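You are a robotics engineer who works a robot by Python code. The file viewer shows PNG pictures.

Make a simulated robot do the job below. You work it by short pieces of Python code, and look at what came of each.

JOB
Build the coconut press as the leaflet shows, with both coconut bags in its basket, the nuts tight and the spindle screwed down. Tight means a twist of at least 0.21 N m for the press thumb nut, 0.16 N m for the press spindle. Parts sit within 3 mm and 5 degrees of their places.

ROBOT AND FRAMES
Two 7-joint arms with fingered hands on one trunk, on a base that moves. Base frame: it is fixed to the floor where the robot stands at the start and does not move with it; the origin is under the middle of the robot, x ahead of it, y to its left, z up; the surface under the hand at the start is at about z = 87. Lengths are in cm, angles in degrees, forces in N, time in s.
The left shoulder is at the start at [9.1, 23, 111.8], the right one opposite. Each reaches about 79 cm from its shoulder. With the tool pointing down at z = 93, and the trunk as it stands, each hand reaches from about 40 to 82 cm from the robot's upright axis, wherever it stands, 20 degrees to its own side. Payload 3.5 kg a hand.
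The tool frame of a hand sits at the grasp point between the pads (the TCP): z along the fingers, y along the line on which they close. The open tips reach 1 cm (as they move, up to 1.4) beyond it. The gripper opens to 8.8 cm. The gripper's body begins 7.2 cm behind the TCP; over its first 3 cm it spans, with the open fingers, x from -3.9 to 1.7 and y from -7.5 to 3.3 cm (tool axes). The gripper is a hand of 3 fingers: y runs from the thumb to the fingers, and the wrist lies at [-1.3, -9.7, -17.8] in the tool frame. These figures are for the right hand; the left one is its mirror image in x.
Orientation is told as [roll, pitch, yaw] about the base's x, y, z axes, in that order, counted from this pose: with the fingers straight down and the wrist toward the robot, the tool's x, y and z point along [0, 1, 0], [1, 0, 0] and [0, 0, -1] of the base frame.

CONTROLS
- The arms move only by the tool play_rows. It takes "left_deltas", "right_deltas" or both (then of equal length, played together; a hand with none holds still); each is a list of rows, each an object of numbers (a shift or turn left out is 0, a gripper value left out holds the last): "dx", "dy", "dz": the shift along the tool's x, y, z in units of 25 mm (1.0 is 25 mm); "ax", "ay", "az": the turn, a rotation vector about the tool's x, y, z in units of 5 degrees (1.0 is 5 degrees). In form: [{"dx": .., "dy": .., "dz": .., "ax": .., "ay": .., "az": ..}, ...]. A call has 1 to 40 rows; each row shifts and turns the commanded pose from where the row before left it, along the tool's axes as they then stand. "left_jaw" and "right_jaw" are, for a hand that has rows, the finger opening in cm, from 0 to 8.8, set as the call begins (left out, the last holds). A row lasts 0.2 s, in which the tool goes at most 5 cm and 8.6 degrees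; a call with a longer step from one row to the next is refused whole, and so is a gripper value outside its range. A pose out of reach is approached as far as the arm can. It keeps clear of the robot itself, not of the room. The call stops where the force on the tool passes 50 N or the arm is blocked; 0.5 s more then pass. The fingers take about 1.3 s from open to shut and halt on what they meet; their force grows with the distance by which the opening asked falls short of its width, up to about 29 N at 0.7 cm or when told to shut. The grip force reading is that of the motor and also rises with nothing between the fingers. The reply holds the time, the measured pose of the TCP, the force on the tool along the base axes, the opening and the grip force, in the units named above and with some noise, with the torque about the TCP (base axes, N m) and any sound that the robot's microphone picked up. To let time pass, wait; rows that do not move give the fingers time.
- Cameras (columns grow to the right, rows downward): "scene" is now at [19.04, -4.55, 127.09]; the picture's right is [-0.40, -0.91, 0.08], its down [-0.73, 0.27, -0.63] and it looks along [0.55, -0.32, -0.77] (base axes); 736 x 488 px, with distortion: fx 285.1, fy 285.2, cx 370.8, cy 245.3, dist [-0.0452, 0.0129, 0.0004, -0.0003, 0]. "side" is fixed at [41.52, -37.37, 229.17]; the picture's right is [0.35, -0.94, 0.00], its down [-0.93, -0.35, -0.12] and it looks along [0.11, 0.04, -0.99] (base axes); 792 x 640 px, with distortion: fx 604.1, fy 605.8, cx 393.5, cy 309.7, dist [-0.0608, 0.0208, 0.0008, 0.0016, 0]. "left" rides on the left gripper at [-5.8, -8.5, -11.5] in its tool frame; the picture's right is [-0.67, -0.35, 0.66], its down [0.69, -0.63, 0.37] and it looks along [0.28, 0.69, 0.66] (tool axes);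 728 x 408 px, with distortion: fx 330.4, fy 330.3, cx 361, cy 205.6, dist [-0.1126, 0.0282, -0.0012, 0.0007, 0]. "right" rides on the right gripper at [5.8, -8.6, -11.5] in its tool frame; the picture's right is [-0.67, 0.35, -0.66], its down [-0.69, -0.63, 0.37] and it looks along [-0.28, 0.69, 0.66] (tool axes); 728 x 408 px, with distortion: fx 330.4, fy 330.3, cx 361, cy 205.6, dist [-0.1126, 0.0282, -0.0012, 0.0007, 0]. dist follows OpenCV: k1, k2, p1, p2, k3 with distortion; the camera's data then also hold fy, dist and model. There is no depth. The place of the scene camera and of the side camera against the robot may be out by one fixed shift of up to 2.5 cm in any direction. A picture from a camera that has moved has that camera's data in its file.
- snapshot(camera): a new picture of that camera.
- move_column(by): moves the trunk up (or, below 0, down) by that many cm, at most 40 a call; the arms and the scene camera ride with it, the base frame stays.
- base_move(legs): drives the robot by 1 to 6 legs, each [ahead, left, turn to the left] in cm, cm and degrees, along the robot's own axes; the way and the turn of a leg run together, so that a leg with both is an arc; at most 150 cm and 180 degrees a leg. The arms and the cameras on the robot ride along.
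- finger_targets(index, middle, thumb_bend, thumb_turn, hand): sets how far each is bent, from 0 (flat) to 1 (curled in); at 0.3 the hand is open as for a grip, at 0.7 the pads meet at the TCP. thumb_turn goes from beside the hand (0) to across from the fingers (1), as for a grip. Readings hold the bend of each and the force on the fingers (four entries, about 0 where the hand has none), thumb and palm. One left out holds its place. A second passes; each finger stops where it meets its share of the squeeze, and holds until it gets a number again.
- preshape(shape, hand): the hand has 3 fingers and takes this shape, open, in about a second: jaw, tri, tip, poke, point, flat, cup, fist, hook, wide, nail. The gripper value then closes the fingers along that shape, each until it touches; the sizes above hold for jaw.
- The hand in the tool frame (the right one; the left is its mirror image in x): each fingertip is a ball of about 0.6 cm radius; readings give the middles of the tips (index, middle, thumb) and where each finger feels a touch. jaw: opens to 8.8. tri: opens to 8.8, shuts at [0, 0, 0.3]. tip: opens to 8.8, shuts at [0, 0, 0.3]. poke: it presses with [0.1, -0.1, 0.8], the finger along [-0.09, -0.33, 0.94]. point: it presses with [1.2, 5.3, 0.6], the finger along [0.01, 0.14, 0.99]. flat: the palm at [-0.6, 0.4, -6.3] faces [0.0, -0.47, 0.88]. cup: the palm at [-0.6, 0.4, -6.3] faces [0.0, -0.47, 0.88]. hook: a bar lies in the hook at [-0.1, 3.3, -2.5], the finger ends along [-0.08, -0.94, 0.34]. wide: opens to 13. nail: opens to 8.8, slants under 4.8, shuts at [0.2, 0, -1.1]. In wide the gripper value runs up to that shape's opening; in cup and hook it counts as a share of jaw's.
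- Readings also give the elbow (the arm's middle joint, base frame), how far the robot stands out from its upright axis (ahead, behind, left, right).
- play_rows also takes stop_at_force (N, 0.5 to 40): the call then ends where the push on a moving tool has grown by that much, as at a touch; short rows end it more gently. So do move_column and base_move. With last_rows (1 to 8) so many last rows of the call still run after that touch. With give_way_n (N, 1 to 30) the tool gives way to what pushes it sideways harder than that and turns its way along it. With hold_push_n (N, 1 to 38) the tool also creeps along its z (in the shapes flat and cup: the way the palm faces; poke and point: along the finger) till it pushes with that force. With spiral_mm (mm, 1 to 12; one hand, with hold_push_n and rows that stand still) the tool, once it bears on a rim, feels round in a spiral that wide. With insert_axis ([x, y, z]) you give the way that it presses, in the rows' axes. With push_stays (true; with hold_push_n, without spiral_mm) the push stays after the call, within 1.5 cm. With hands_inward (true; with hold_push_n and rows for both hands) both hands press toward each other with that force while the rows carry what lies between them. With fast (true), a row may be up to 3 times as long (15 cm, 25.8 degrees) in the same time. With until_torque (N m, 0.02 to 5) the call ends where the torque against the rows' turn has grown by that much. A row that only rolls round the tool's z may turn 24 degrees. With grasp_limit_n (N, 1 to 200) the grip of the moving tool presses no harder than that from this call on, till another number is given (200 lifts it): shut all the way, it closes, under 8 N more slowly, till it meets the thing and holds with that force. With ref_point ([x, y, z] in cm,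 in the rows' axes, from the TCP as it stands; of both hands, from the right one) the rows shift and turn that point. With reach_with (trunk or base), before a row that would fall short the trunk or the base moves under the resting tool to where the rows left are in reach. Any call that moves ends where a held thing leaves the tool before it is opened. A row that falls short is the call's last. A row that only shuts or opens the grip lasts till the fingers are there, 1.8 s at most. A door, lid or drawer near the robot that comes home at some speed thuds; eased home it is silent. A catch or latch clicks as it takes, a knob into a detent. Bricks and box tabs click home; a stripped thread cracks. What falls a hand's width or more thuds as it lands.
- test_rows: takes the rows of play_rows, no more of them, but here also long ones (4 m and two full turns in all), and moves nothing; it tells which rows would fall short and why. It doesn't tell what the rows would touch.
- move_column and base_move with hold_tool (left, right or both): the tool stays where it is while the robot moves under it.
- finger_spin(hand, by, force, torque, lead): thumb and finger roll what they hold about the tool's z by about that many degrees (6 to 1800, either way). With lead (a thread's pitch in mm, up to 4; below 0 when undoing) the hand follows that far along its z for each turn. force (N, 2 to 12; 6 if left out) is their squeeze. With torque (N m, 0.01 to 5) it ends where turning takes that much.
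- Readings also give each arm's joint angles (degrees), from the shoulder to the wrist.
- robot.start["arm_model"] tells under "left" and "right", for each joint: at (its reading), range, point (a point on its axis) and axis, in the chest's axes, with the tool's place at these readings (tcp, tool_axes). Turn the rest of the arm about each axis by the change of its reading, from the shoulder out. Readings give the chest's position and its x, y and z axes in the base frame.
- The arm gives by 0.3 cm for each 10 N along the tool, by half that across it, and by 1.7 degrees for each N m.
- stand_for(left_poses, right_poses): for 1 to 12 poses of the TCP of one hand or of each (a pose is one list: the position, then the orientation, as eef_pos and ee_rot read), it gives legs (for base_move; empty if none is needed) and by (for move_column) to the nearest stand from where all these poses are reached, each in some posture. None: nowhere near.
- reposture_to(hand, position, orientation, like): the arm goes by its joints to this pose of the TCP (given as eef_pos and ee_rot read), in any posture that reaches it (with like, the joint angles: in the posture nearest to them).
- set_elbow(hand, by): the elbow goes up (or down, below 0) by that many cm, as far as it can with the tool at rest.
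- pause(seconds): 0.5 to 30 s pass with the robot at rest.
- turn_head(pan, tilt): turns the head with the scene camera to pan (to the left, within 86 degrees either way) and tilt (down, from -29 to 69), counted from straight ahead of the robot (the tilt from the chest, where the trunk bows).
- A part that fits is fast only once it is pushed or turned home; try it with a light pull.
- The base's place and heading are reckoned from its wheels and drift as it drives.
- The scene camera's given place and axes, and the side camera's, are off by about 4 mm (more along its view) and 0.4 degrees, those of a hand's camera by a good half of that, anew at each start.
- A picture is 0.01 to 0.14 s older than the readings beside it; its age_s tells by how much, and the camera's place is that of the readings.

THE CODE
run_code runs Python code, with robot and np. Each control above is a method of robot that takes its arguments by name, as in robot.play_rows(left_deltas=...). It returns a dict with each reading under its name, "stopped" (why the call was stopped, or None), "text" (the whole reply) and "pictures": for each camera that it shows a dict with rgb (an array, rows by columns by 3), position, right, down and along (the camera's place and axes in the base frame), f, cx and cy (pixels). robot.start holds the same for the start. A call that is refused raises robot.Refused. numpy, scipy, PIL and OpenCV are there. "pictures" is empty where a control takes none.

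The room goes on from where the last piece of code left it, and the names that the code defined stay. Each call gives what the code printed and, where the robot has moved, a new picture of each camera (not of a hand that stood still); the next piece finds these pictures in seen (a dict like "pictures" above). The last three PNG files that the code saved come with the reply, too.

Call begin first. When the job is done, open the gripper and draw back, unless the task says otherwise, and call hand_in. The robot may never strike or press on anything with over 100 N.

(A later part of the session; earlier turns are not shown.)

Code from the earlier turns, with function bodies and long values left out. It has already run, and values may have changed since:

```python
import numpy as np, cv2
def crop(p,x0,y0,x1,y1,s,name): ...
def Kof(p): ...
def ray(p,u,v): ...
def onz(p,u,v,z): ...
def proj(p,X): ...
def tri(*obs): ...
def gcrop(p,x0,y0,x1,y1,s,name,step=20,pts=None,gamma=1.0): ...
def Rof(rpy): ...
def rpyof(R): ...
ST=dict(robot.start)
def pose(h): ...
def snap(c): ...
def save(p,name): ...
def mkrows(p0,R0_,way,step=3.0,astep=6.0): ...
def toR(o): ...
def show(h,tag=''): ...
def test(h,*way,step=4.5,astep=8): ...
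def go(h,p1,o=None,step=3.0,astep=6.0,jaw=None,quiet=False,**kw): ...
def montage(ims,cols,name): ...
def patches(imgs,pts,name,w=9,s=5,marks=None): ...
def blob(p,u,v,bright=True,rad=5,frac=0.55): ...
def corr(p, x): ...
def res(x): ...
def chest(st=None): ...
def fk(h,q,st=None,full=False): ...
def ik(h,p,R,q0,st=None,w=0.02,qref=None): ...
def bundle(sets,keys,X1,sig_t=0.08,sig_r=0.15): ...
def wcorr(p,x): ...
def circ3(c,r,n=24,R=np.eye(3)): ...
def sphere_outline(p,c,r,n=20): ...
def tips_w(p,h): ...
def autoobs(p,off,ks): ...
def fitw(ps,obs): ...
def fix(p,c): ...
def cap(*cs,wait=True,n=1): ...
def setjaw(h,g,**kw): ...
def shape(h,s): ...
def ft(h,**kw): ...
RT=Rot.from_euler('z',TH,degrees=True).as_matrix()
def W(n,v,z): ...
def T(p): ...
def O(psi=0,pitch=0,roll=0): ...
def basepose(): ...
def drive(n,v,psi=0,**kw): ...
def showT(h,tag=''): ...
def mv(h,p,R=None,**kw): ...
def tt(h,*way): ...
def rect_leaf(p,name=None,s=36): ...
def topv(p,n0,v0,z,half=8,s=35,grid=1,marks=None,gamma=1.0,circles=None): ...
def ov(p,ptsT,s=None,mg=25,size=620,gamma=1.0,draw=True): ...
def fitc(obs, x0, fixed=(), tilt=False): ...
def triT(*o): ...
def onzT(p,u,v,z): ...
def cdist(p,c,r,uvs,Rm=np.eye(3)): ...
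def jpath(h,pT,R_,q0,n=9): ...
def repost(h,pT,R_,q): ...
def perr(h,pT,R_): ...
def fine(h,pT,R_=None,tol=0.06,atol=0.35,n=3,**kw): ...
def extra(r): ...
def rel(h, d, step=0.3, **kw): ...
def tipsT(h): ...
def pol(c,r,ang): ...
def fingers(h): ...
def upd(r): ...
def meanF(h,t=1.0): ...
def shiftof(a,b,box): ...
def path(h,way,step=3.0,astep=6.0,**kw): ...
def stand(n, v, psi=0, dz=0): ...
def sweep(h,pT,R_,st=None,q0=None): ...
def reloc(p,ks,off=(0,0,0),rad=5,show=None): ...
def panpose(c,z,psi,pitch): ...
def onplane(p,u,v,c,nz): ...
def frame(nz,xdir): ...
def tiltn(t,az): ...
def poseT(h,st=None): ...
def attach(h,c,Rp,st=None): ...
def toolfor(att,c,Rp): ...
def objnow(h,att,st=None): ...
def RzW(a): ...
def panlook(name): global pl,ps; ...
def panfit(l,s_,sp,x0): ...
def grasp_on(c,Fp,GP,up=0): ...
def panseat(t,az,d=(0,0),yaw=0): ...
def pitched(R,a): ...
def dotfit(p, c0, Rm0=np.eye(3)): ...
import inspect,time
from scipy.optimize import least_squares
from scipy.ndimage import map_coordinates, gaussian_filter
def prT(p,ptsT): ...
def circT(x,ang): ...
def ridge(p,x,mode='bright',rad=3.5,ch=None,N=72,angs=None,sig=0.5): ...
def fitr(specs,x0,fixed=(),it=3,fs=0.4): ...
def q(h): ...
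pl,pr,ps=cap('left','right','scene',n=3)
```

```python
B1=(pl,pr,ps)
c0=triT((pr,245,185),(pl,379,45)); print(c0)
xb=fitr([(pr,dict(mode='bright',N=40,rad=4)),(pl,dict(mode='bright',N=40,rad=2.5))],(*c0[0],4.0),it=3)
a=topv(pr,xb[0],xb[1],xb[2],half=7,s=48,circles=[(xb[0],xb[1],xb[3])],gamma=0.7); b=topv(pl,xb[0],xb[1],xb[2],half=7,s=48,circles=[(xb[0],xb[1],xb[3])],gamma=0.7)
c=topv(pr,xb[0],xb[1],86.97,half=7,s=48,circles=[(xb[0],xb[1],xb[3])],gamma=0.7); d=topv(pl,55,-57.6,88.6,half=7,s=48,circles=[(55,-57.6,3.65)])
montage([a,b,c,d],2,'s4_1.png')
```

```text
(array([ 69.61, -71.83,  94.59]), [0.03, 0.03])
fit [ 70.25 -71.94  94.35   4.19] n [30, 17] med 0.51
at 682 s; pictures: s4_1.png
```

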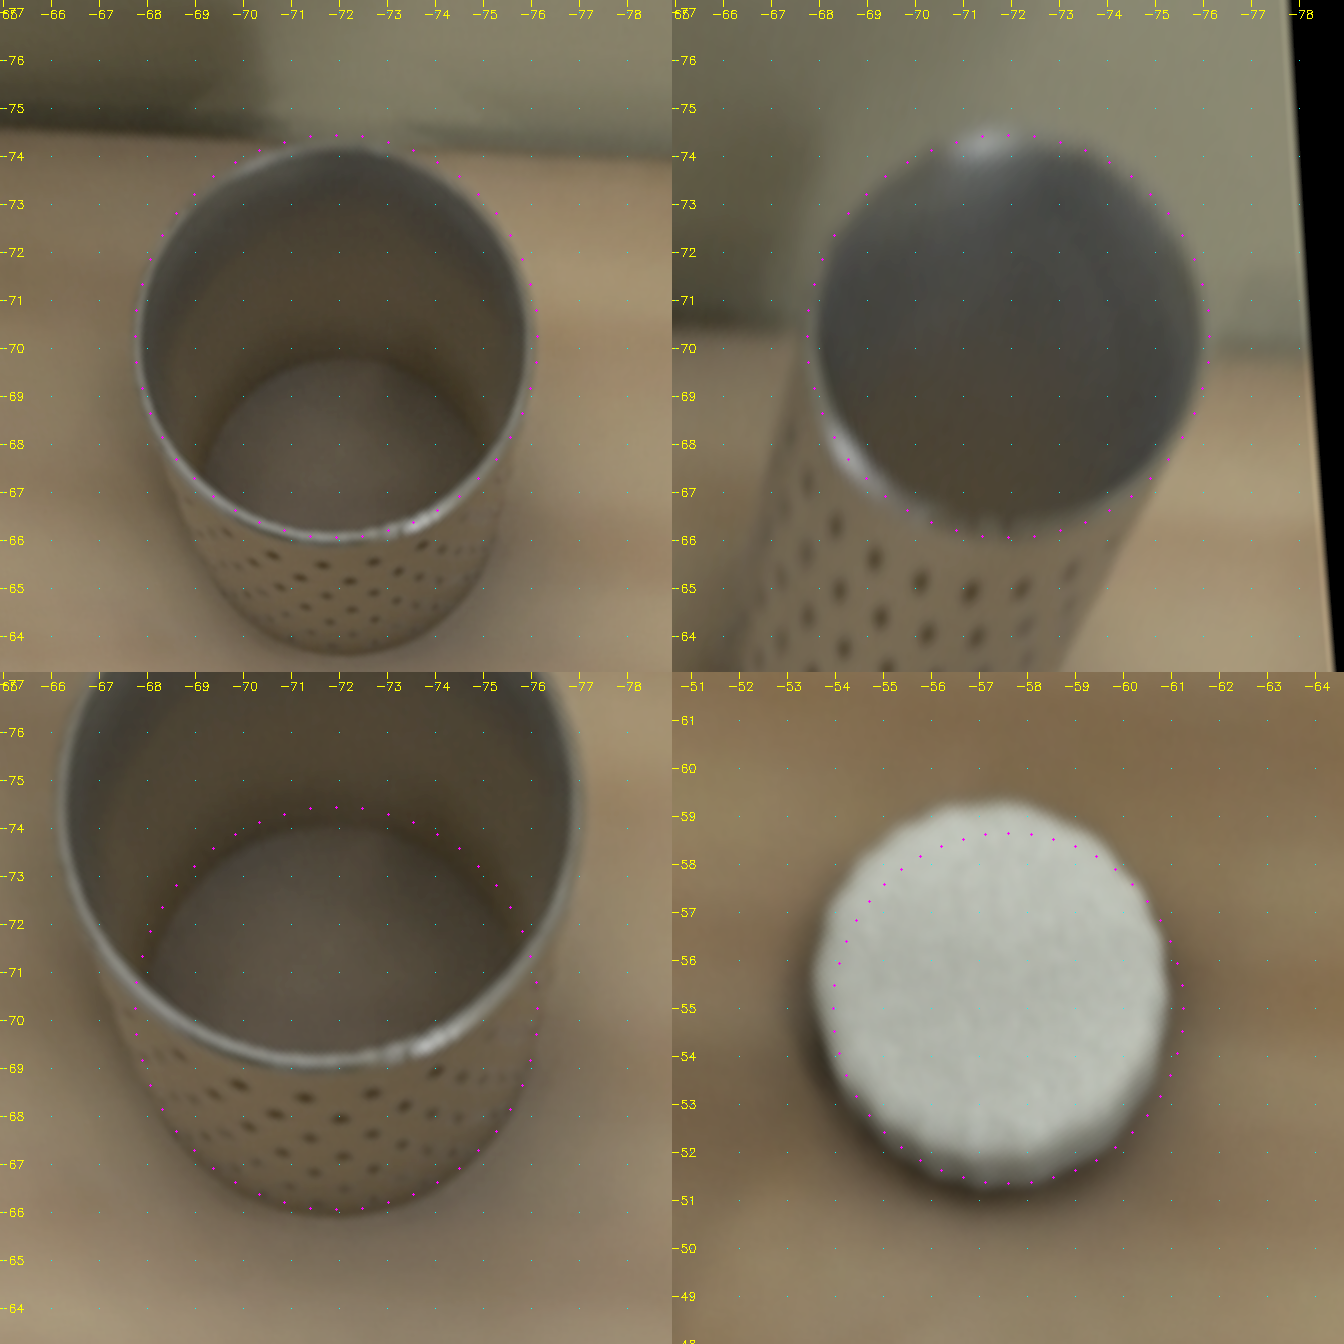

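```python
BK=np.array([70.15,-71.92])
setjaw('right',10.8)
path('right',[((BK[0],BK[1],101),O(0))],step=2)
fine('right',(BK[0],BK[1],96.5),O(0))
print(tipsT('right'))
pl,pr=cap('left','right',n=2)
xb=fitr([(pr,dict(mode='bright',N=40,rad=5))],(70.15,-71.92,94.3,4.1),fixed=(2,),it=2)
path('right',[((BK[0],BK[1],93.1),O(0))],step=0.3,stop_at_force=5)
fine('right',(BK[0],BK[1],93.1),O(0))
print(tipsT('right')); fingers('right')
```

```text
right T [ 70.14 -72.24 101.11] rot [-0.2  0.  -0. ] F [-0.3  0.2  0.3] Tq [-0.03  0.01 -0.03] gap 10.74 gf 0.1 elb [ 36. -88. 115.] stop None
 right T [ 70.33 -72.02  96.43] rot [0.1 0.  0. ] F [-0.  -1.2 -0.5] Tq [ 0.01  0.03 -0.03] gap 10.74 gf 0.1 elb [ 36. -88. 113.] stop None
[[ 76.3  -71.51  96.74]
 [ 76.33 -72.97  96.78]
 [ 64.29 -72.09  96.83]]
fit [ 70.06 -71.93  94.3    4.02] n [30] med 0.88
 right T [ 69.97 -71.79  93.06] rot [-0.5  0.1 -0. ] F [-0.7 -0.9  0. ] Tq [0.01 0.03 0.  ] gap 10.74 gf 0.1 elb [ 36. -89. 111.] stop None
 right T [ 70.28 -71.95  93.14] rot [ 0.  -0.3 -0. ] F [ 0.3 -0.7  0.4] Tq [0.04 0.   0.01] gap 10.74 gf 0.1 elb [ 36. -89. 112.] stop None
[[ 76.25 -71.44  93.48]
 [ 76.28 -72.9   93.52]
 [ 64.24 -72.02  93.51]]
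   gap 10.74 gf 0.1 ff [0.1, 0.0, 0.1, 0.0, 0.0, 0.0] tips [[0.51, 5.97, -0.31], [-0.95, 6.0, -0.35], [-0.07, -6.04, -0.4]] touch None
at 700 s; pictures: scene, right, side
```

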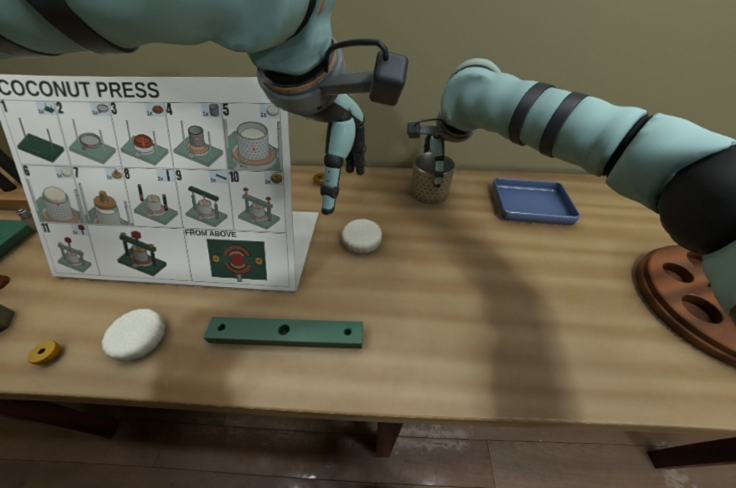

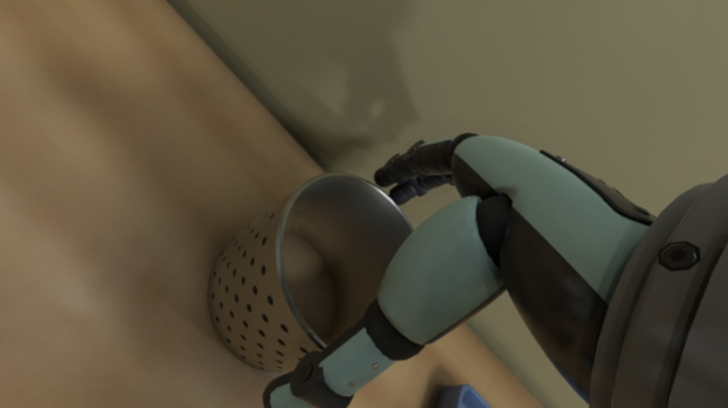

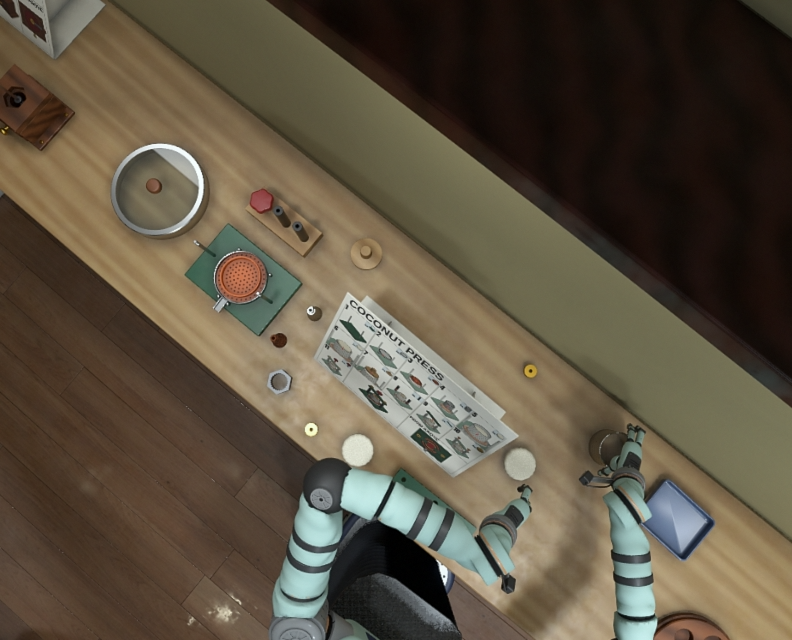

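```python
fine('right',(70.17,-71.8,93.1),O(0))
r=setjaw('right',0,grasp_limit_n=11)
showT('right'); fingers('right')
pl,pr=cap('left','right',n=2); G0=pr
rel('right',(0,0,2.0),step=0.25)
fingers('right'); print(meanF('right',1.0))
pl,pr=cap('left','right',n=2)
pts=[(70.15+5*np.cos(a),-71.92+5*np.sin(a),z) for a in np.linspace(0,6.28,12) for z in (87,97)]
montage([ov(G0,pts,size=600,draw=False),ov(pr,pts,size=600,draw=False),ov(pl,pts,size=600,draw=False)],3,'s4_2.png')
```

```text
right T [ 70.1  -71.83  93.07] rot [ 0.2  0.4 -0. ] F [ 0.1 -0.3 -0.1] Tq [-0.02 -0.04  0.02] gap 10.74 gf 0.1 elb [ 36. -89. 111.] stop None
 right T [ 70.22 -71.87  93.  ] rot [0.2 0.5 0. ] F [1.1 0.1 0.2] Tq [ 0.03 -0.01  0.06] gap 8.96 gf 0.0 elb [ 36. -89. 111.] stop None
   gap 8.96 gf 0.0 ff [0.9, 0.3, 0.1, 0.0, 0.2, 0.0] tips [[0.51, 4.98, 0.26], [-0.98, 4.31, 0.28], [-0.04, -5.44, -0.01]] touch [[0.44, 3.77, -1.47], [-0.86, 3.84, 0.24], None]
 right T [ 70.31 -71.77  95.06] rot [0.1 0.4 0.1] F [-0.1  0.8 -0.6] Tq [ 0.02  0.04 -0.02] gap 7.72 gf 10.8 elb [ 36. -88. 112.] stop None
   gap 7.72 gf 10.8 ff [14.4, 5.0, 0.0, 0.0, 19.6, 0.1] tips [[0.54, 4.82, 0.27], [-0.93, 4.19, 0.36], [0.08, -5.02, 0.05]] touch [[0.48, 3.77, -1.38], [-0.78, 3.82, 0.32], [0.12, -4.51, -1.22]]
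(array([ 0.86,  0.6 , -1.1 ]), array([ 0.  ,  0.  , -0.04]))
at 713 s; pictures: scene, right, side, s4_2.png
```

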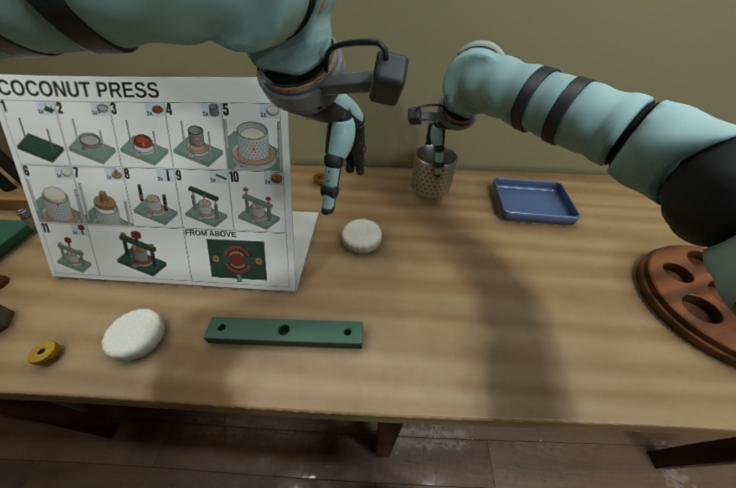

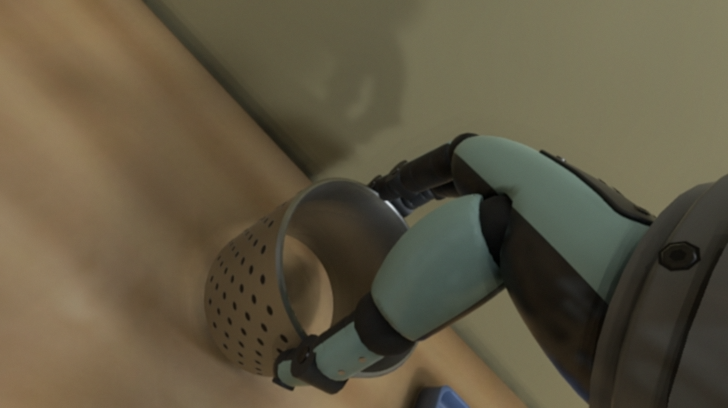

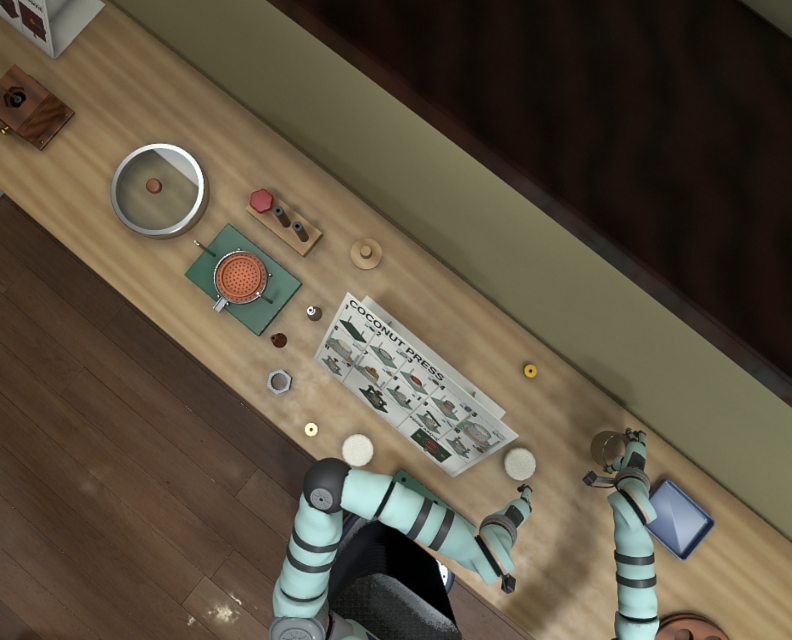

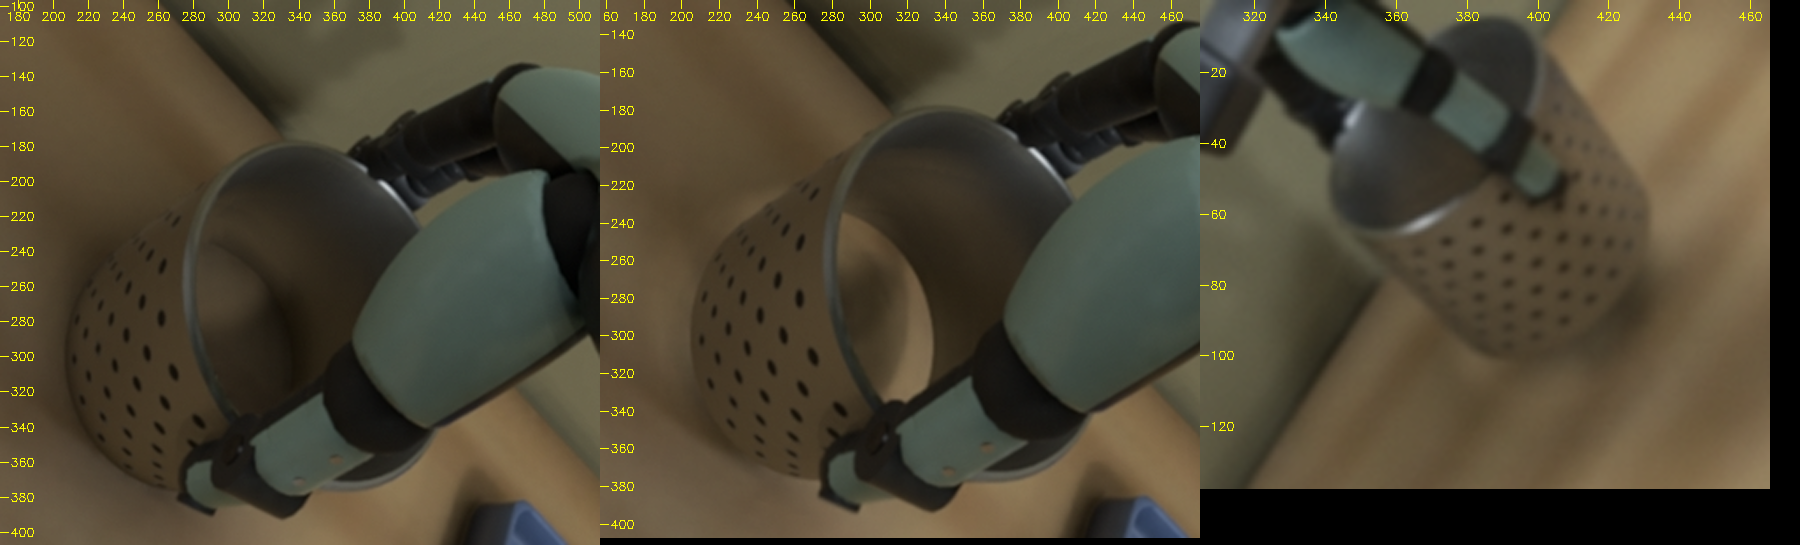

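```python
path('right',[((69,-72,98),O(0)),((60,-72,99),O(0))],step=1.0)
fingers('right')
pl,pr=cap('left','right',n=3)
p,R=poseT('right')
def cylpts(c,r,h,ax=(0,0),N=36):
    a=np.array([np.tan(np.radians(ax[0])),np.tan(np.radians(ax[1])),1.0]); a/=np.linalg.norm(a)
    e1=np.cross([0,1,0],a); e1/=np.linalg.norm(e1); e2=np.cross(a,e1)
    t=np.linspace(0,2*np.pi,N,endpoint=False)
    top=np.array(c)+r*(np.outer(np.cos(t),e1)+np.outer(np.sin(t),e2))
    return top,top-a*h
top,bot=cylpts(p+np.array([-0.35,-0.1,1.3]),4.2,7.35)
pts=list(top)+list(bot)
montage([ov(pr,pts,size=700),ov(pl,pts,size=700)],2,'s4_3.png')
```

```text
right T [ 59.76 -72.09  99.01] rot [ 0.1 -0.2 -0.1] F [-0.1  0.7 -0.8] Tq [ 0.01 -0.02 -0.03] gap 8.64 gf 10.9 elb [ 32. -97. 117.] stop None
   gap 8.64 gf 10.9 ff [11.4, 3.7, 0.0, 0.1, 15.3, 0.0] tips [[0.58, 4.74, 0.37], [-0.88, 4.13, 0.29], [0.03, -5.0, 0.0]] touch [[0.46, 3.7, -1.41], [-0.75, 3.66, 0.29], [0.05, -4.61, -1.36]]
at 721 s; pictures: scene, right, side, s4_3.png
```

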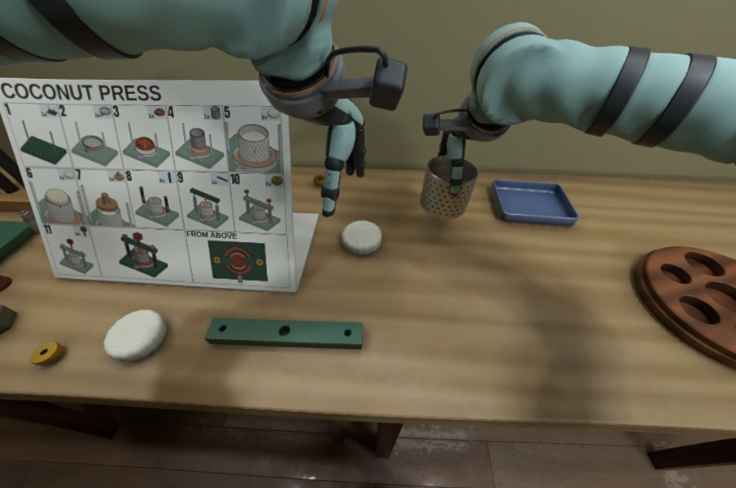

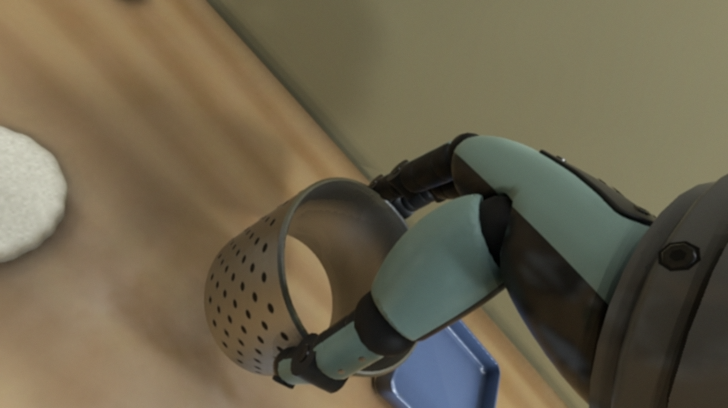

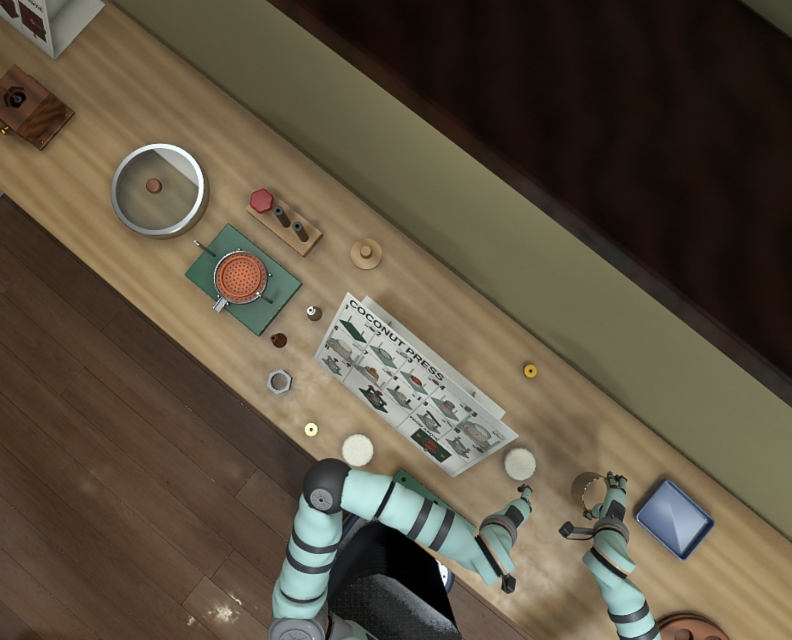

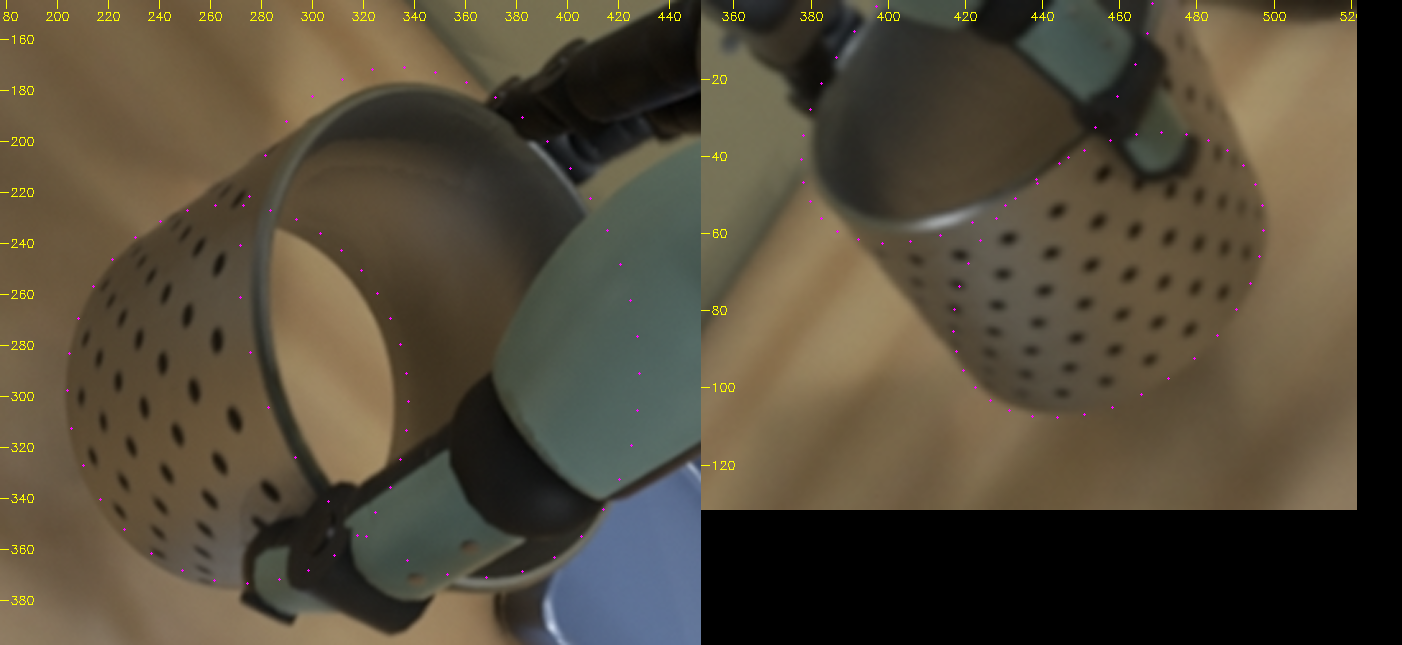

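```python
def cyl_circ(x,which,r,ang):
    # x: n,v,z(top centre), a,b (axis lean to n, to v, deg), h
    a=np.array([np.tan(np.radians(x[3])),np.tan(np.radians(x[4])),1.0]); a/=np.linalg.norm(a)
    e1=np.cross([0,1,0],a); e1/=np.linalg.norm(e1); e2=np.cross(a,e1)
    c=np.array(x[:3])-a*x[5]*which
    return c+r*(np.outer(np.cos(ang),e1)+np.outer(np.sin(ang),e2))
def prV(p,P_):
    return prT(p,P_)
def fitcyl(obs,x0,fixed=(),rs=None):
    # obs: (pic, which(0 top,1 bottom), radius, [(u,v),..])
    ang=np.linspace(0,2*np.pi,91); x0=np.array(x0,float); free=[i for i in range(len(x0)) if i not in fixed]
    def res(y):
        x=x0.copy(); x[free]=y; o=[]
        for p,wh,r,uv in obs:
            Q=prV(p,cyl_circ(x,wh,r+(x[6] if len(x)>6 else 0),ang)); A=Q[:-1]; D=Q[1:]-A; cen=Q.mean(0)
            for u in np.array(uv,float):
                t=np.clip(((u-A)*D).sum(1)/(D*D).sum(1),0,1); d=u-(A+t[:,None]*D); k=np.argmin((d*d).sum(1))
                nn=np.array([D[k,1],-D[k,0]])/np.linalg.norm(D[k]); o.append(d[k]@nn)
        return np.array(o)
    s=least_squares(res,x0[free],loss='soft_l1',f_scale=0.7,diff_step=None,x_scale=1.0); x=x0.copy(); x[free]=s.x
    print('cyl',np.round(x,2),'rms',round(float(np.sqrt((s.fun**2).mean())),2)); return x
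t0=time.time(); print(np.shape(proj(pr,W(60,-72,99))))
try: print(np.shape(proj(pr,np.array([W(60,-72,99),W(61,-72,99),W(61,-72,98),W(61,-72,97)]))))
except Exception as e: print(e)
print(time.time()-t0, np.round(RT,3))
```

```text
(1, 2)
(4, 2)
0.0007557868957519531 [[ 0.95  0.31  0.  ]
 [-0.31  0.95 -0.  ]
 [-0.    0.    1.  ]]
at 721 s; pictures: none, as the robot has not moved
```

```python
RTm=np.array([W(1,0,0)-W(0,0,0),W(0,1,0)-W(0,0,0),W(0,0,1)-W(0,0,0)]); W0=np.array(W(0,0,0))
def prT(p,ptsT): return proj(p,np.asarray(ptsT,float).reshape(-1,3)@RTm+W0)
def sr(sx,sy): return (200+(sx-57)/2.551,160+(sy-39)/2.551)
def sl(sx,sy): return (360+(sx-734)/3.852,20+(sy-79)/3.852)
oR_top=[sr(*a) for a in [(402,83),(365,90),(325,115),(285,160),(258,225),(250,300),(258,380),(285,450),(497,592),(550,577),(590,540),(470,95)]]
oR_bot=[sr(*a) for a in [(66,400),(75,330),(100,275),(80,480),(115,535),(165,573),(215,589)]]
iR_bot=[sr(*a) for a in [(290,232),(335,260),(375,320),(393,390),(391,440)]]
oL_top=[sl(*a) for a in [(812,145),(825,195),(860,222),(915,232),(980,217),(1040,185),(835,55)]]
oL_bot=[sl(*a) for a in [(1060,412),(1020,406),(1120,404),(1180,370),(1230,320),(1262,260),(1266,210)]]
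xc=fitcyl([(pr,0,4.2,oR_top),(pr,1,4.2,oR_bot),(pr,1,4.0,iR_bot),(pl,0,4.2,oL_top),(pl,1,4.2,oL_bot)],[*(p+np.array([-0.45,-0.3,1.3])),0,0,7.35,0])
xc2=fitcyl([(pr,0,4.2,oR_top),(pr,1,4.2,oR_bot),(pr,1,4.0,iR_bot)],[*(p+np.array([-0.45,-0.3,1.3])),0,0,7.35,0],fixed=(5,6))
print(p, xc[:3]-p, xc2[:3]-p)
ang=np.linspace(0,6.28,40)
pts=list(cyl_circ(xc,0,4.2+xc[6],ang))+list(cyl_circ(xc,1,4.2+xc[6],ang))
montage([ov(pr,pts,size=700),ov(pl,pts,size=700)],2,'s4_4.png')
```

```text
cyl [ 59.13 -72.39 100.32  -0.19  -1.9    7.28  -0.06] rms 0.72
cyl [ 59.25 -72.48 100.17  -0.04  -2.03   7.35   0.  ] rms 0.62
[ 59.75 -72.08  98.99] [-0.62 -0.31  1.33] [-0.51 -0.4   1.18]
at 721 s; pictures: s4_4.png
```

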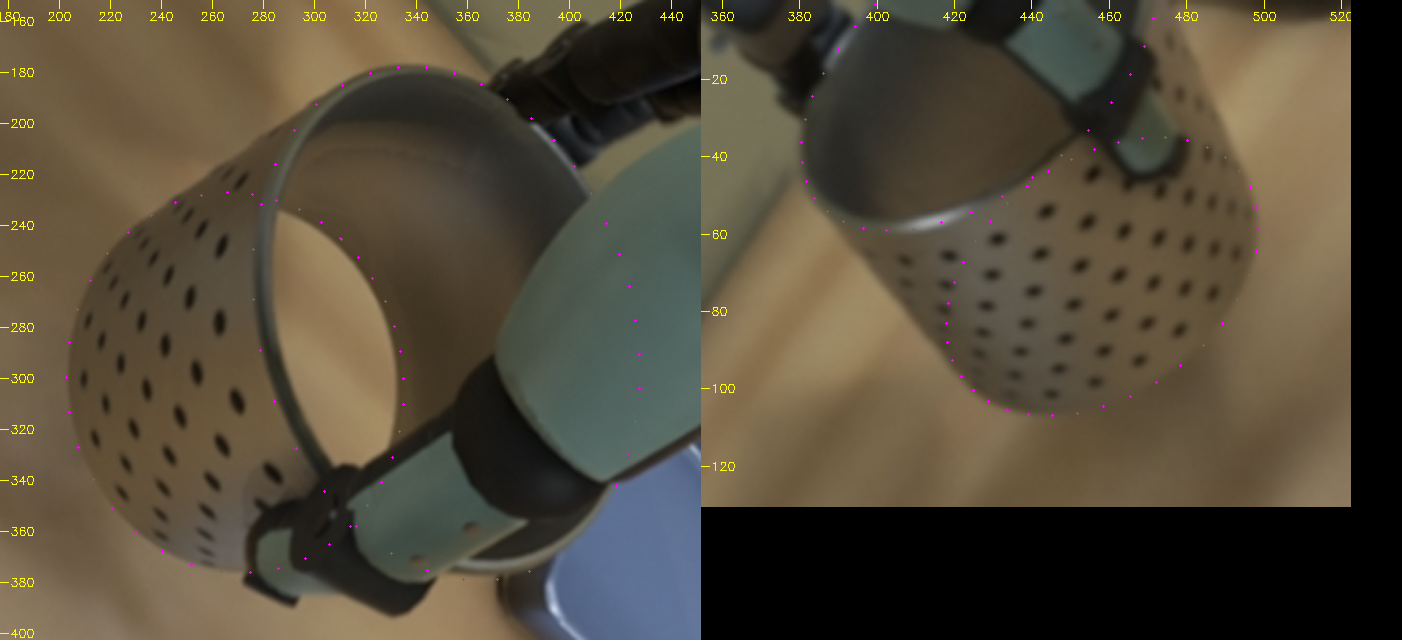

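```python
p,R=poseT('right')
xm=(xc+xc2)/2
axB=np.array([np.tan(np.radians(xm[3])),np.tan(np.radians(xm[4])),1]); axB/=np.linalg.norm(axB)
print(np.round(R,2)); print(np.round(O(0),2))
BK_top=xm[:3]-p; BK_ax=axB.copy(); BK_R=R.copy()
path('right',[((50,-76,101),O(0))],step=1.2)
path('left',[((50,-57,99),O(-10,0))],step=2)
L1=cap('left','right',n=3)
path('left',[((55,-57.3,94),O(-10,0))],step=1.5)
L2=cap('left','right',n=3)
pts=[(55+5*np.cos(a),-57.4+5*np.sin(a),z) for a in np.linspace(0,6.28,12) for z in (87,90)]
montage([ov(L1[0],pts,size=600,draw=False),ov(L2[0],pts,size=600,draw=False),ov(L1[1],pts,size=600,draw=False)],3,'s5_1.png')
```

```text
[[-0.    1.    0.  ]
 [ 1.   -0.    0.01]
 [ 0.01  0.   -1.  ]]
[[ 0.31  0.95  0.  ]
 [ 0.95 -0.31  0.  ]
 [ 0.    0.   -1.  ]]
 right T [ 50.14 -75.93 101.03] rot [-0.2  0.2 -0.1] F [-0.1  0.9 -0.9] Tq [ 0.03 -0.01 -0.03] gap 8.69 gf 10.6 elb [  27. -102.  119.] stop None
 left T [ 49.77 -56.88  98.98] rot [  0.1  -0.2 -10. ] F [-0.1 -0.   1.3] Tq [0.02 0.03 0.01] gap 8.19 gf 0.0 elb [ 34. -26. 119.] stop None
 left T [ 55.3  -57.39  94.07] rot [  0.1   0.  -10.1] F [0.2 0.1 0.7] Tq [ 0.    0.   -0.03] gap 8.19 gf 0.1 elb [ 36. -28. 115.] stop None
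at 733 s; pictures: scene, right, left, side, s5_1.png
```

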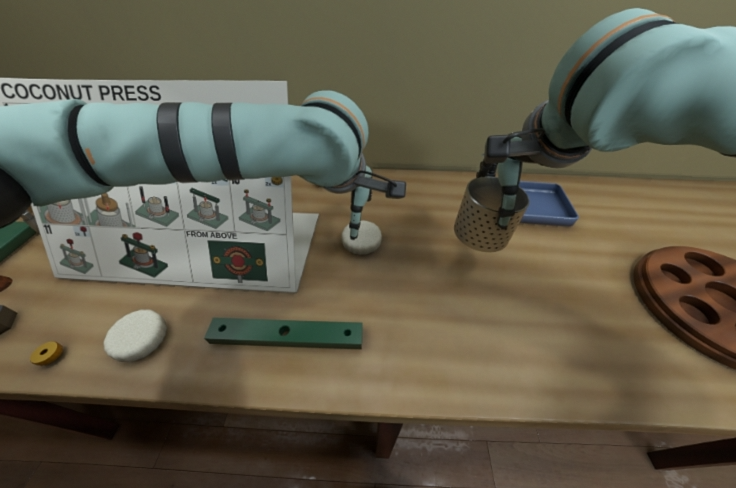

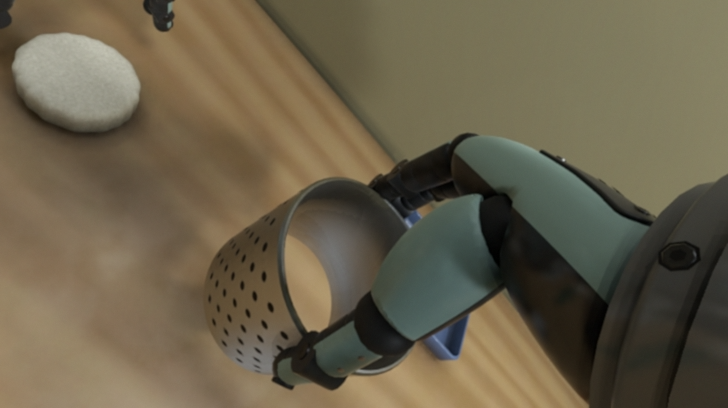

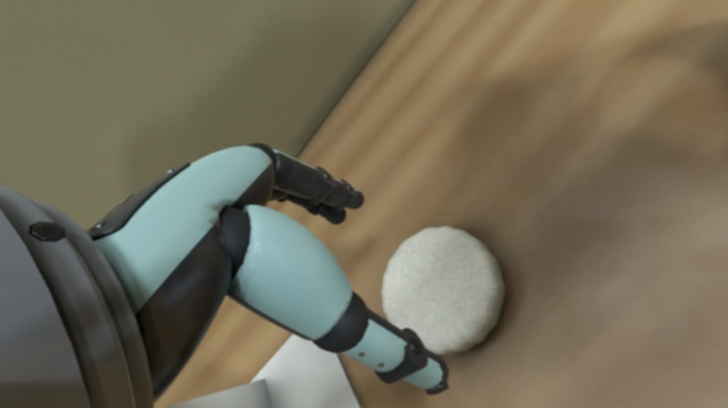

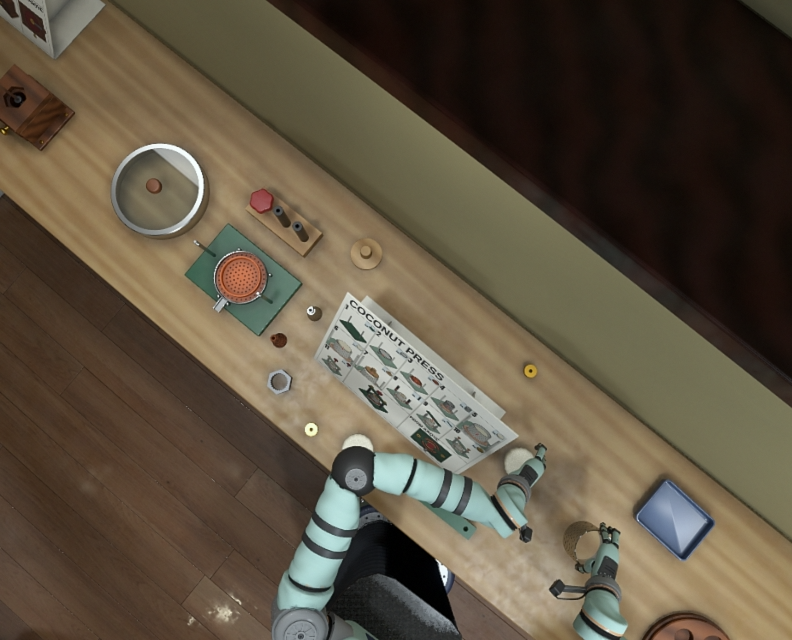

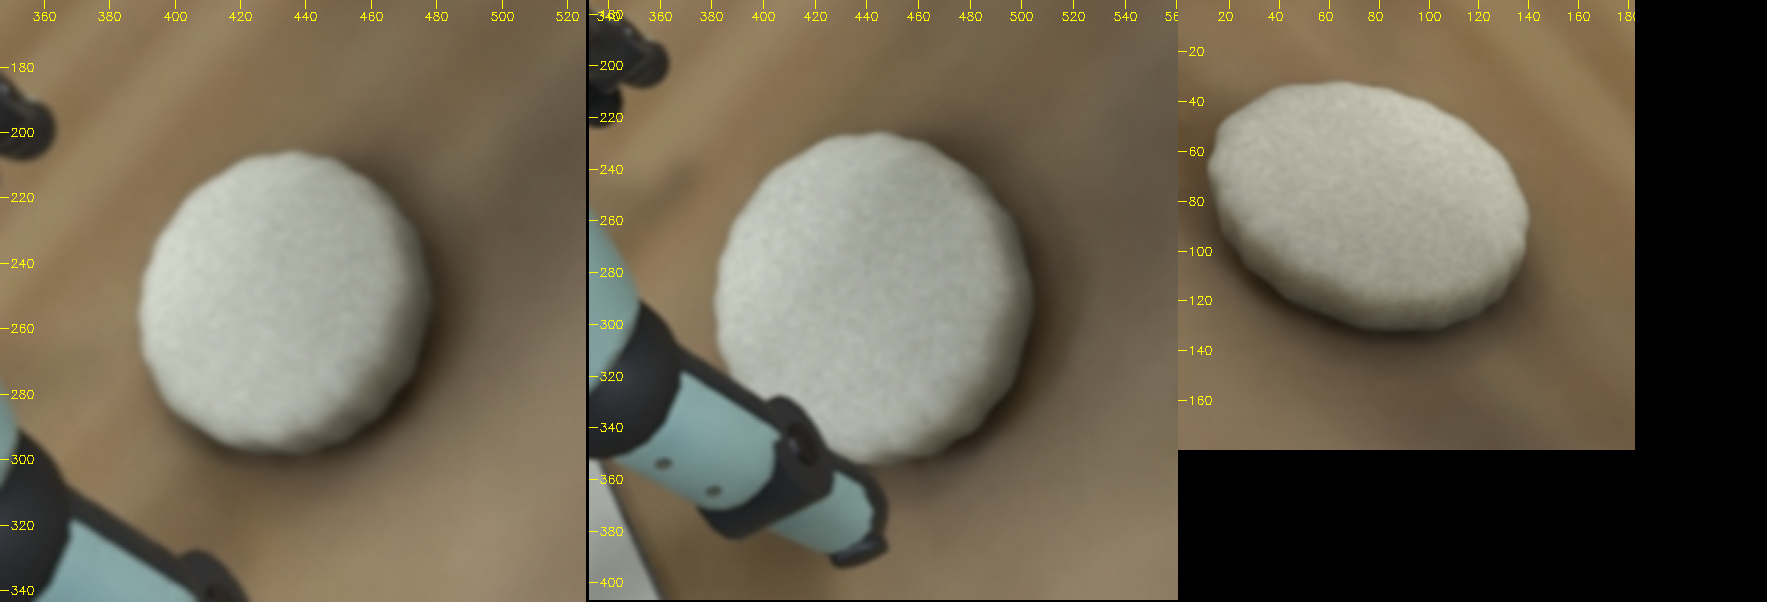

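```python
from scipy.spatial import ConvexHull
def puckpts(x,N=60):
    n,v,z0,R_,H,e=x[:6]; t=np.linspace(0,2*np.pi,N,endpoint=False); o=[]
    for ph in np.radians([-90,-65,-45,-25,0]): o.append((R_-e+e*np.cos(ph),e+e*np.sin(ph)))
    for ph in np.radians([0,25,45,65,90]): o.append((R_-e+e*np.cos(ph),H-e+e*np.sin(ph)))
    Q=np.concatenate([np.stack([r*np.cos(t),r*np.sin(t),np.full(N,z-H/2)],1) for r,z in o])
    if len(x)>6:
        from scipy.spatial.transform import Rotation as Ro
        Q=Q@Ro.from_rotvec(np.radians([-x[7],x[6],0])).as_matrix().T
    return Q+np.array([n,v,z0+H/2])
def hulld(Q,U):
    eq=ConvexHull(Q).equations; return (U@eq[:,:2].T+eq[:,2]).max(1)
def whiteedge(p,x,N=60,rad=7,skip=None):
    Q=prT(p,puckpts(x)); c=Q.mean(0); eq=ConvexHull(Q).equations
    im=gaussian_filter(p['rgb'].astype(float),(0.6,0.6,0)); g=im[...,2]/(im[...,0]+5)*0.5+im[...,2]/255; out=[]
    for a in np.linspace(0,2*np.pi,N,endpoint=False):
        d=np.array([np.cos(a),np.sin(a)]); k=eq[:,:2]@d; t=(-(eq[:,:2]@c+eq[:,2])/np.where(k>1e-6,k,1e-6))[k>1e-6].min()
        s=np.arange(t-rad,t+rad,0.2); U=c+np.outer(s,d)
        if U.min()<1 or U[:,0].max()>g.shape[1]-2 or U[:,1].max()>g.shape[0]-2: continue
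        f=-np.gradient(map_coordinates(g,[U[:,1],U[:,0]],order=3)); j=np.argmax(f)
        if 2<j<len(s)-3 and f[j]>0.004 and not(skip and skip(*U[j])): out.append(U[j])
    return np.array(out)
def fitpuck(ps_,x0,fixed=(),it=3,skips=None):
    x=np.array(x0,float); free=[i for i in range(len(x)) if i not in fixed]
    for k in range(it):
        E=[whiteedge(p,x,skip=(skips or {}).get(i)) for i,p in enumerate(ps_)]
        def res(y):
            xx=x.copy(); xx[free]=y; return np.concatenate([hulld(prT(p,puckpts(xx)),e) for p,e in zip(ps_,E) if len(e)])
        s=least_squares(res,x[free],loss='cauchy',f_scale=0.8,x_scale=0.1,diff_step=1e-4); x[free]=s.x
    print('puck',np.round(x,2),[len(e) for e in E],'med',round(float(np.median(np.abs(s.fun))),2)); return x,E
xg,E=fitpuck([L1[0],L2[0],L1[1],B1[0]],(55.1,-57.3,86.97,3.7,2.4,0.7),fixed=(2,),skips={1:lambda u,v:(v>300 and u<445)})
xg,E=fitpuck([L1[0],L2[0],L1[1],B1[0]],xg,fixed=(2,),skips={1:lambda u,v:(v>300 and u<445)})
def hullT(p,x):
    P_=puckpts(x); return P_[ConvexHull(prT(p,P_)).vertices]
montage([ov(p_,hullT(p_,xg),size=500) for p_ in [L1[0],L2[0],L1[1]]],3,'s5_2.png')
```

```text
puck [ 55.41 -57.3   86.97   3.67   2.14   0.49] [60, 46, 60, 60] med 0.41
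puck [ 55.41 -57.3   86.97   3.67   2.15   0.49] [60, 46, 60, 60] med 0.41
at 733 s; pictures: s5_2.png
```

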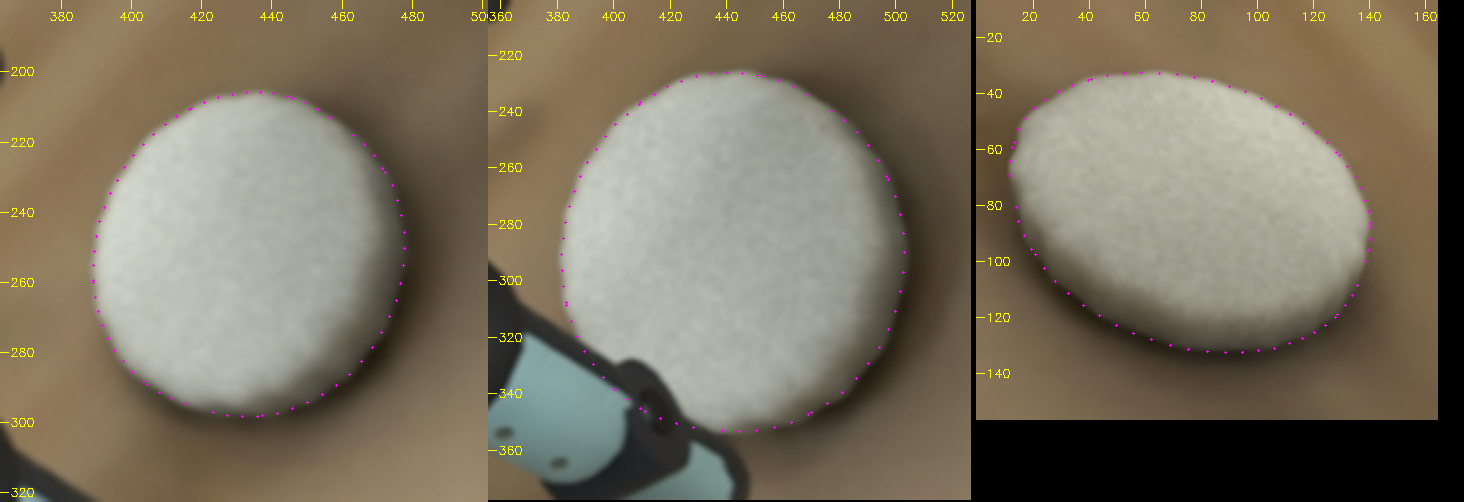

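```python
def grip(h,lim,wait=1.0):
    r=setjaw(h,0,grasp_limit_n=lim)
    for k in range(4):
        upd(robot.pause(seconds=wait))
        if ST[h+'_finger_force']>0.7*lim: break
    showT(h); fingers(h)
setjaw('left',8.8)
fine('left',(55.42,-57.4,91.0),O(-10))
print(tipsT('left'))
path('left',[((55.42,-57.4,88.6),O(-10))],step=0.25,stop_at_force=5)
fine('left',(55.42,-57.4,88.55),O(-10))
print(tipsT('left')); fingers('left')
grip('left',7)
rel('left',(0,0,2.5),step=0.3); fingers('left'); print(meanF('left',1))
pl,pr=cap('left','right',n=2)
pts=[(55.4+6*np.cos(a),-57.3+6*np.sin(a),z) for a in np.linspace(0,6.28,12) for z in (88,93)]
montage([ov(pl,pts,size=700,draw=False),ov(pr,pts,size=700,draw=False)],2,'s5_3.png')
```

```text
left T [ 55.33 -57.33  91.  ] rot [ -0.1   0.  -10.2] F [0.7 0.2 0.1] Tq [-0.01 -0.01  0.02] gap 8.19 gf 0.0 elb [ 36. -27. 113.] stop None
[[ 59.94 -58.68  90.7 ]
 [ 60.43 -57.36  90.75]
 [ 50.39 -56.42  90.94]]
 left T [ 55.24 -57.49  88.54] rot [-0.1  0.1 -9.6] F [ 0.1  0.1 -0.7] Tq [0.01 0.01 0.02] gap 8.19 gf 0.1 elb [ 36. -28. 111.] stop None
 left T [ 55.39 -57.46  88.57] rot [ 0.2 -0.1 -9.8] F [-0.2 -0.9 -0.4] Tq [0. 0. 0.] gap 8.19 gf 0.0 elb [ 36. -28. 111.] stop None
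[[ 60.   -58.78  88.28]
 [ 60.48 -57.45  88.33]
 [ 50.43 -56.58  88.5 ]]
   gap 8.19 gf 0.0 ff [0.1, 0.0, 0.0, 0.0, 0.0, 0.1] tips [[-0.52, 4.77, 0.3], [0.87, 5.02, 0.25], [0.02, -5.03, 0.06]] touch None
 left T [ 55.42 -57.42  88.59] rot [ 0.2 -0.2 -9.8] F [ 0.6 -1.1  0. ] Tq [-0.04 -0.03  0.01] gap 6.95 gf 7.3 elb [ 36. -28. 111.] stop None
   gap 6.95 gf 7.3 ff [2.6, 3.8, 0.0, 0.0, 5.9, 0.0] tips [[-0.45, 4.32, 0.44], [0.96, 4.13, 0.27], [-0.14, -3.82, 0.26]] touch [[-0.49, 3.81, -0.46], [0.92, 3.72, 0.33], [0.05, -3.44, 0.31]]
 left T [ 55.29 -57.55  91.21] rot [ 0.2 -0.1 -9.8] F [ 0.1 -0.4 -1.5] Tq [-0.01  0.01  0.  ] gap 7.08 gf 6.9 elb [ 36. -28. 113.] stop None
   gap 7.08 gf 6.9 ff [3.4, 3.4, 0.0, 0.1, 6.6, 0.0] tips [[-0.45, 4.32, 0.44], [0.91, 4.09, 0.32], [-0.02, -3.96, 0.34]] touch [[-0.44, 3.71, -0.15], [0.84, 3.72, 0.28], [0.15, -3.49, 0.36]]
(array([ 0.16, -0.47, -0.1 ]), array([-0.02, -0.01,  0.  ]))
at 749 s; pictures: scene, left, side, s5_3.png
```

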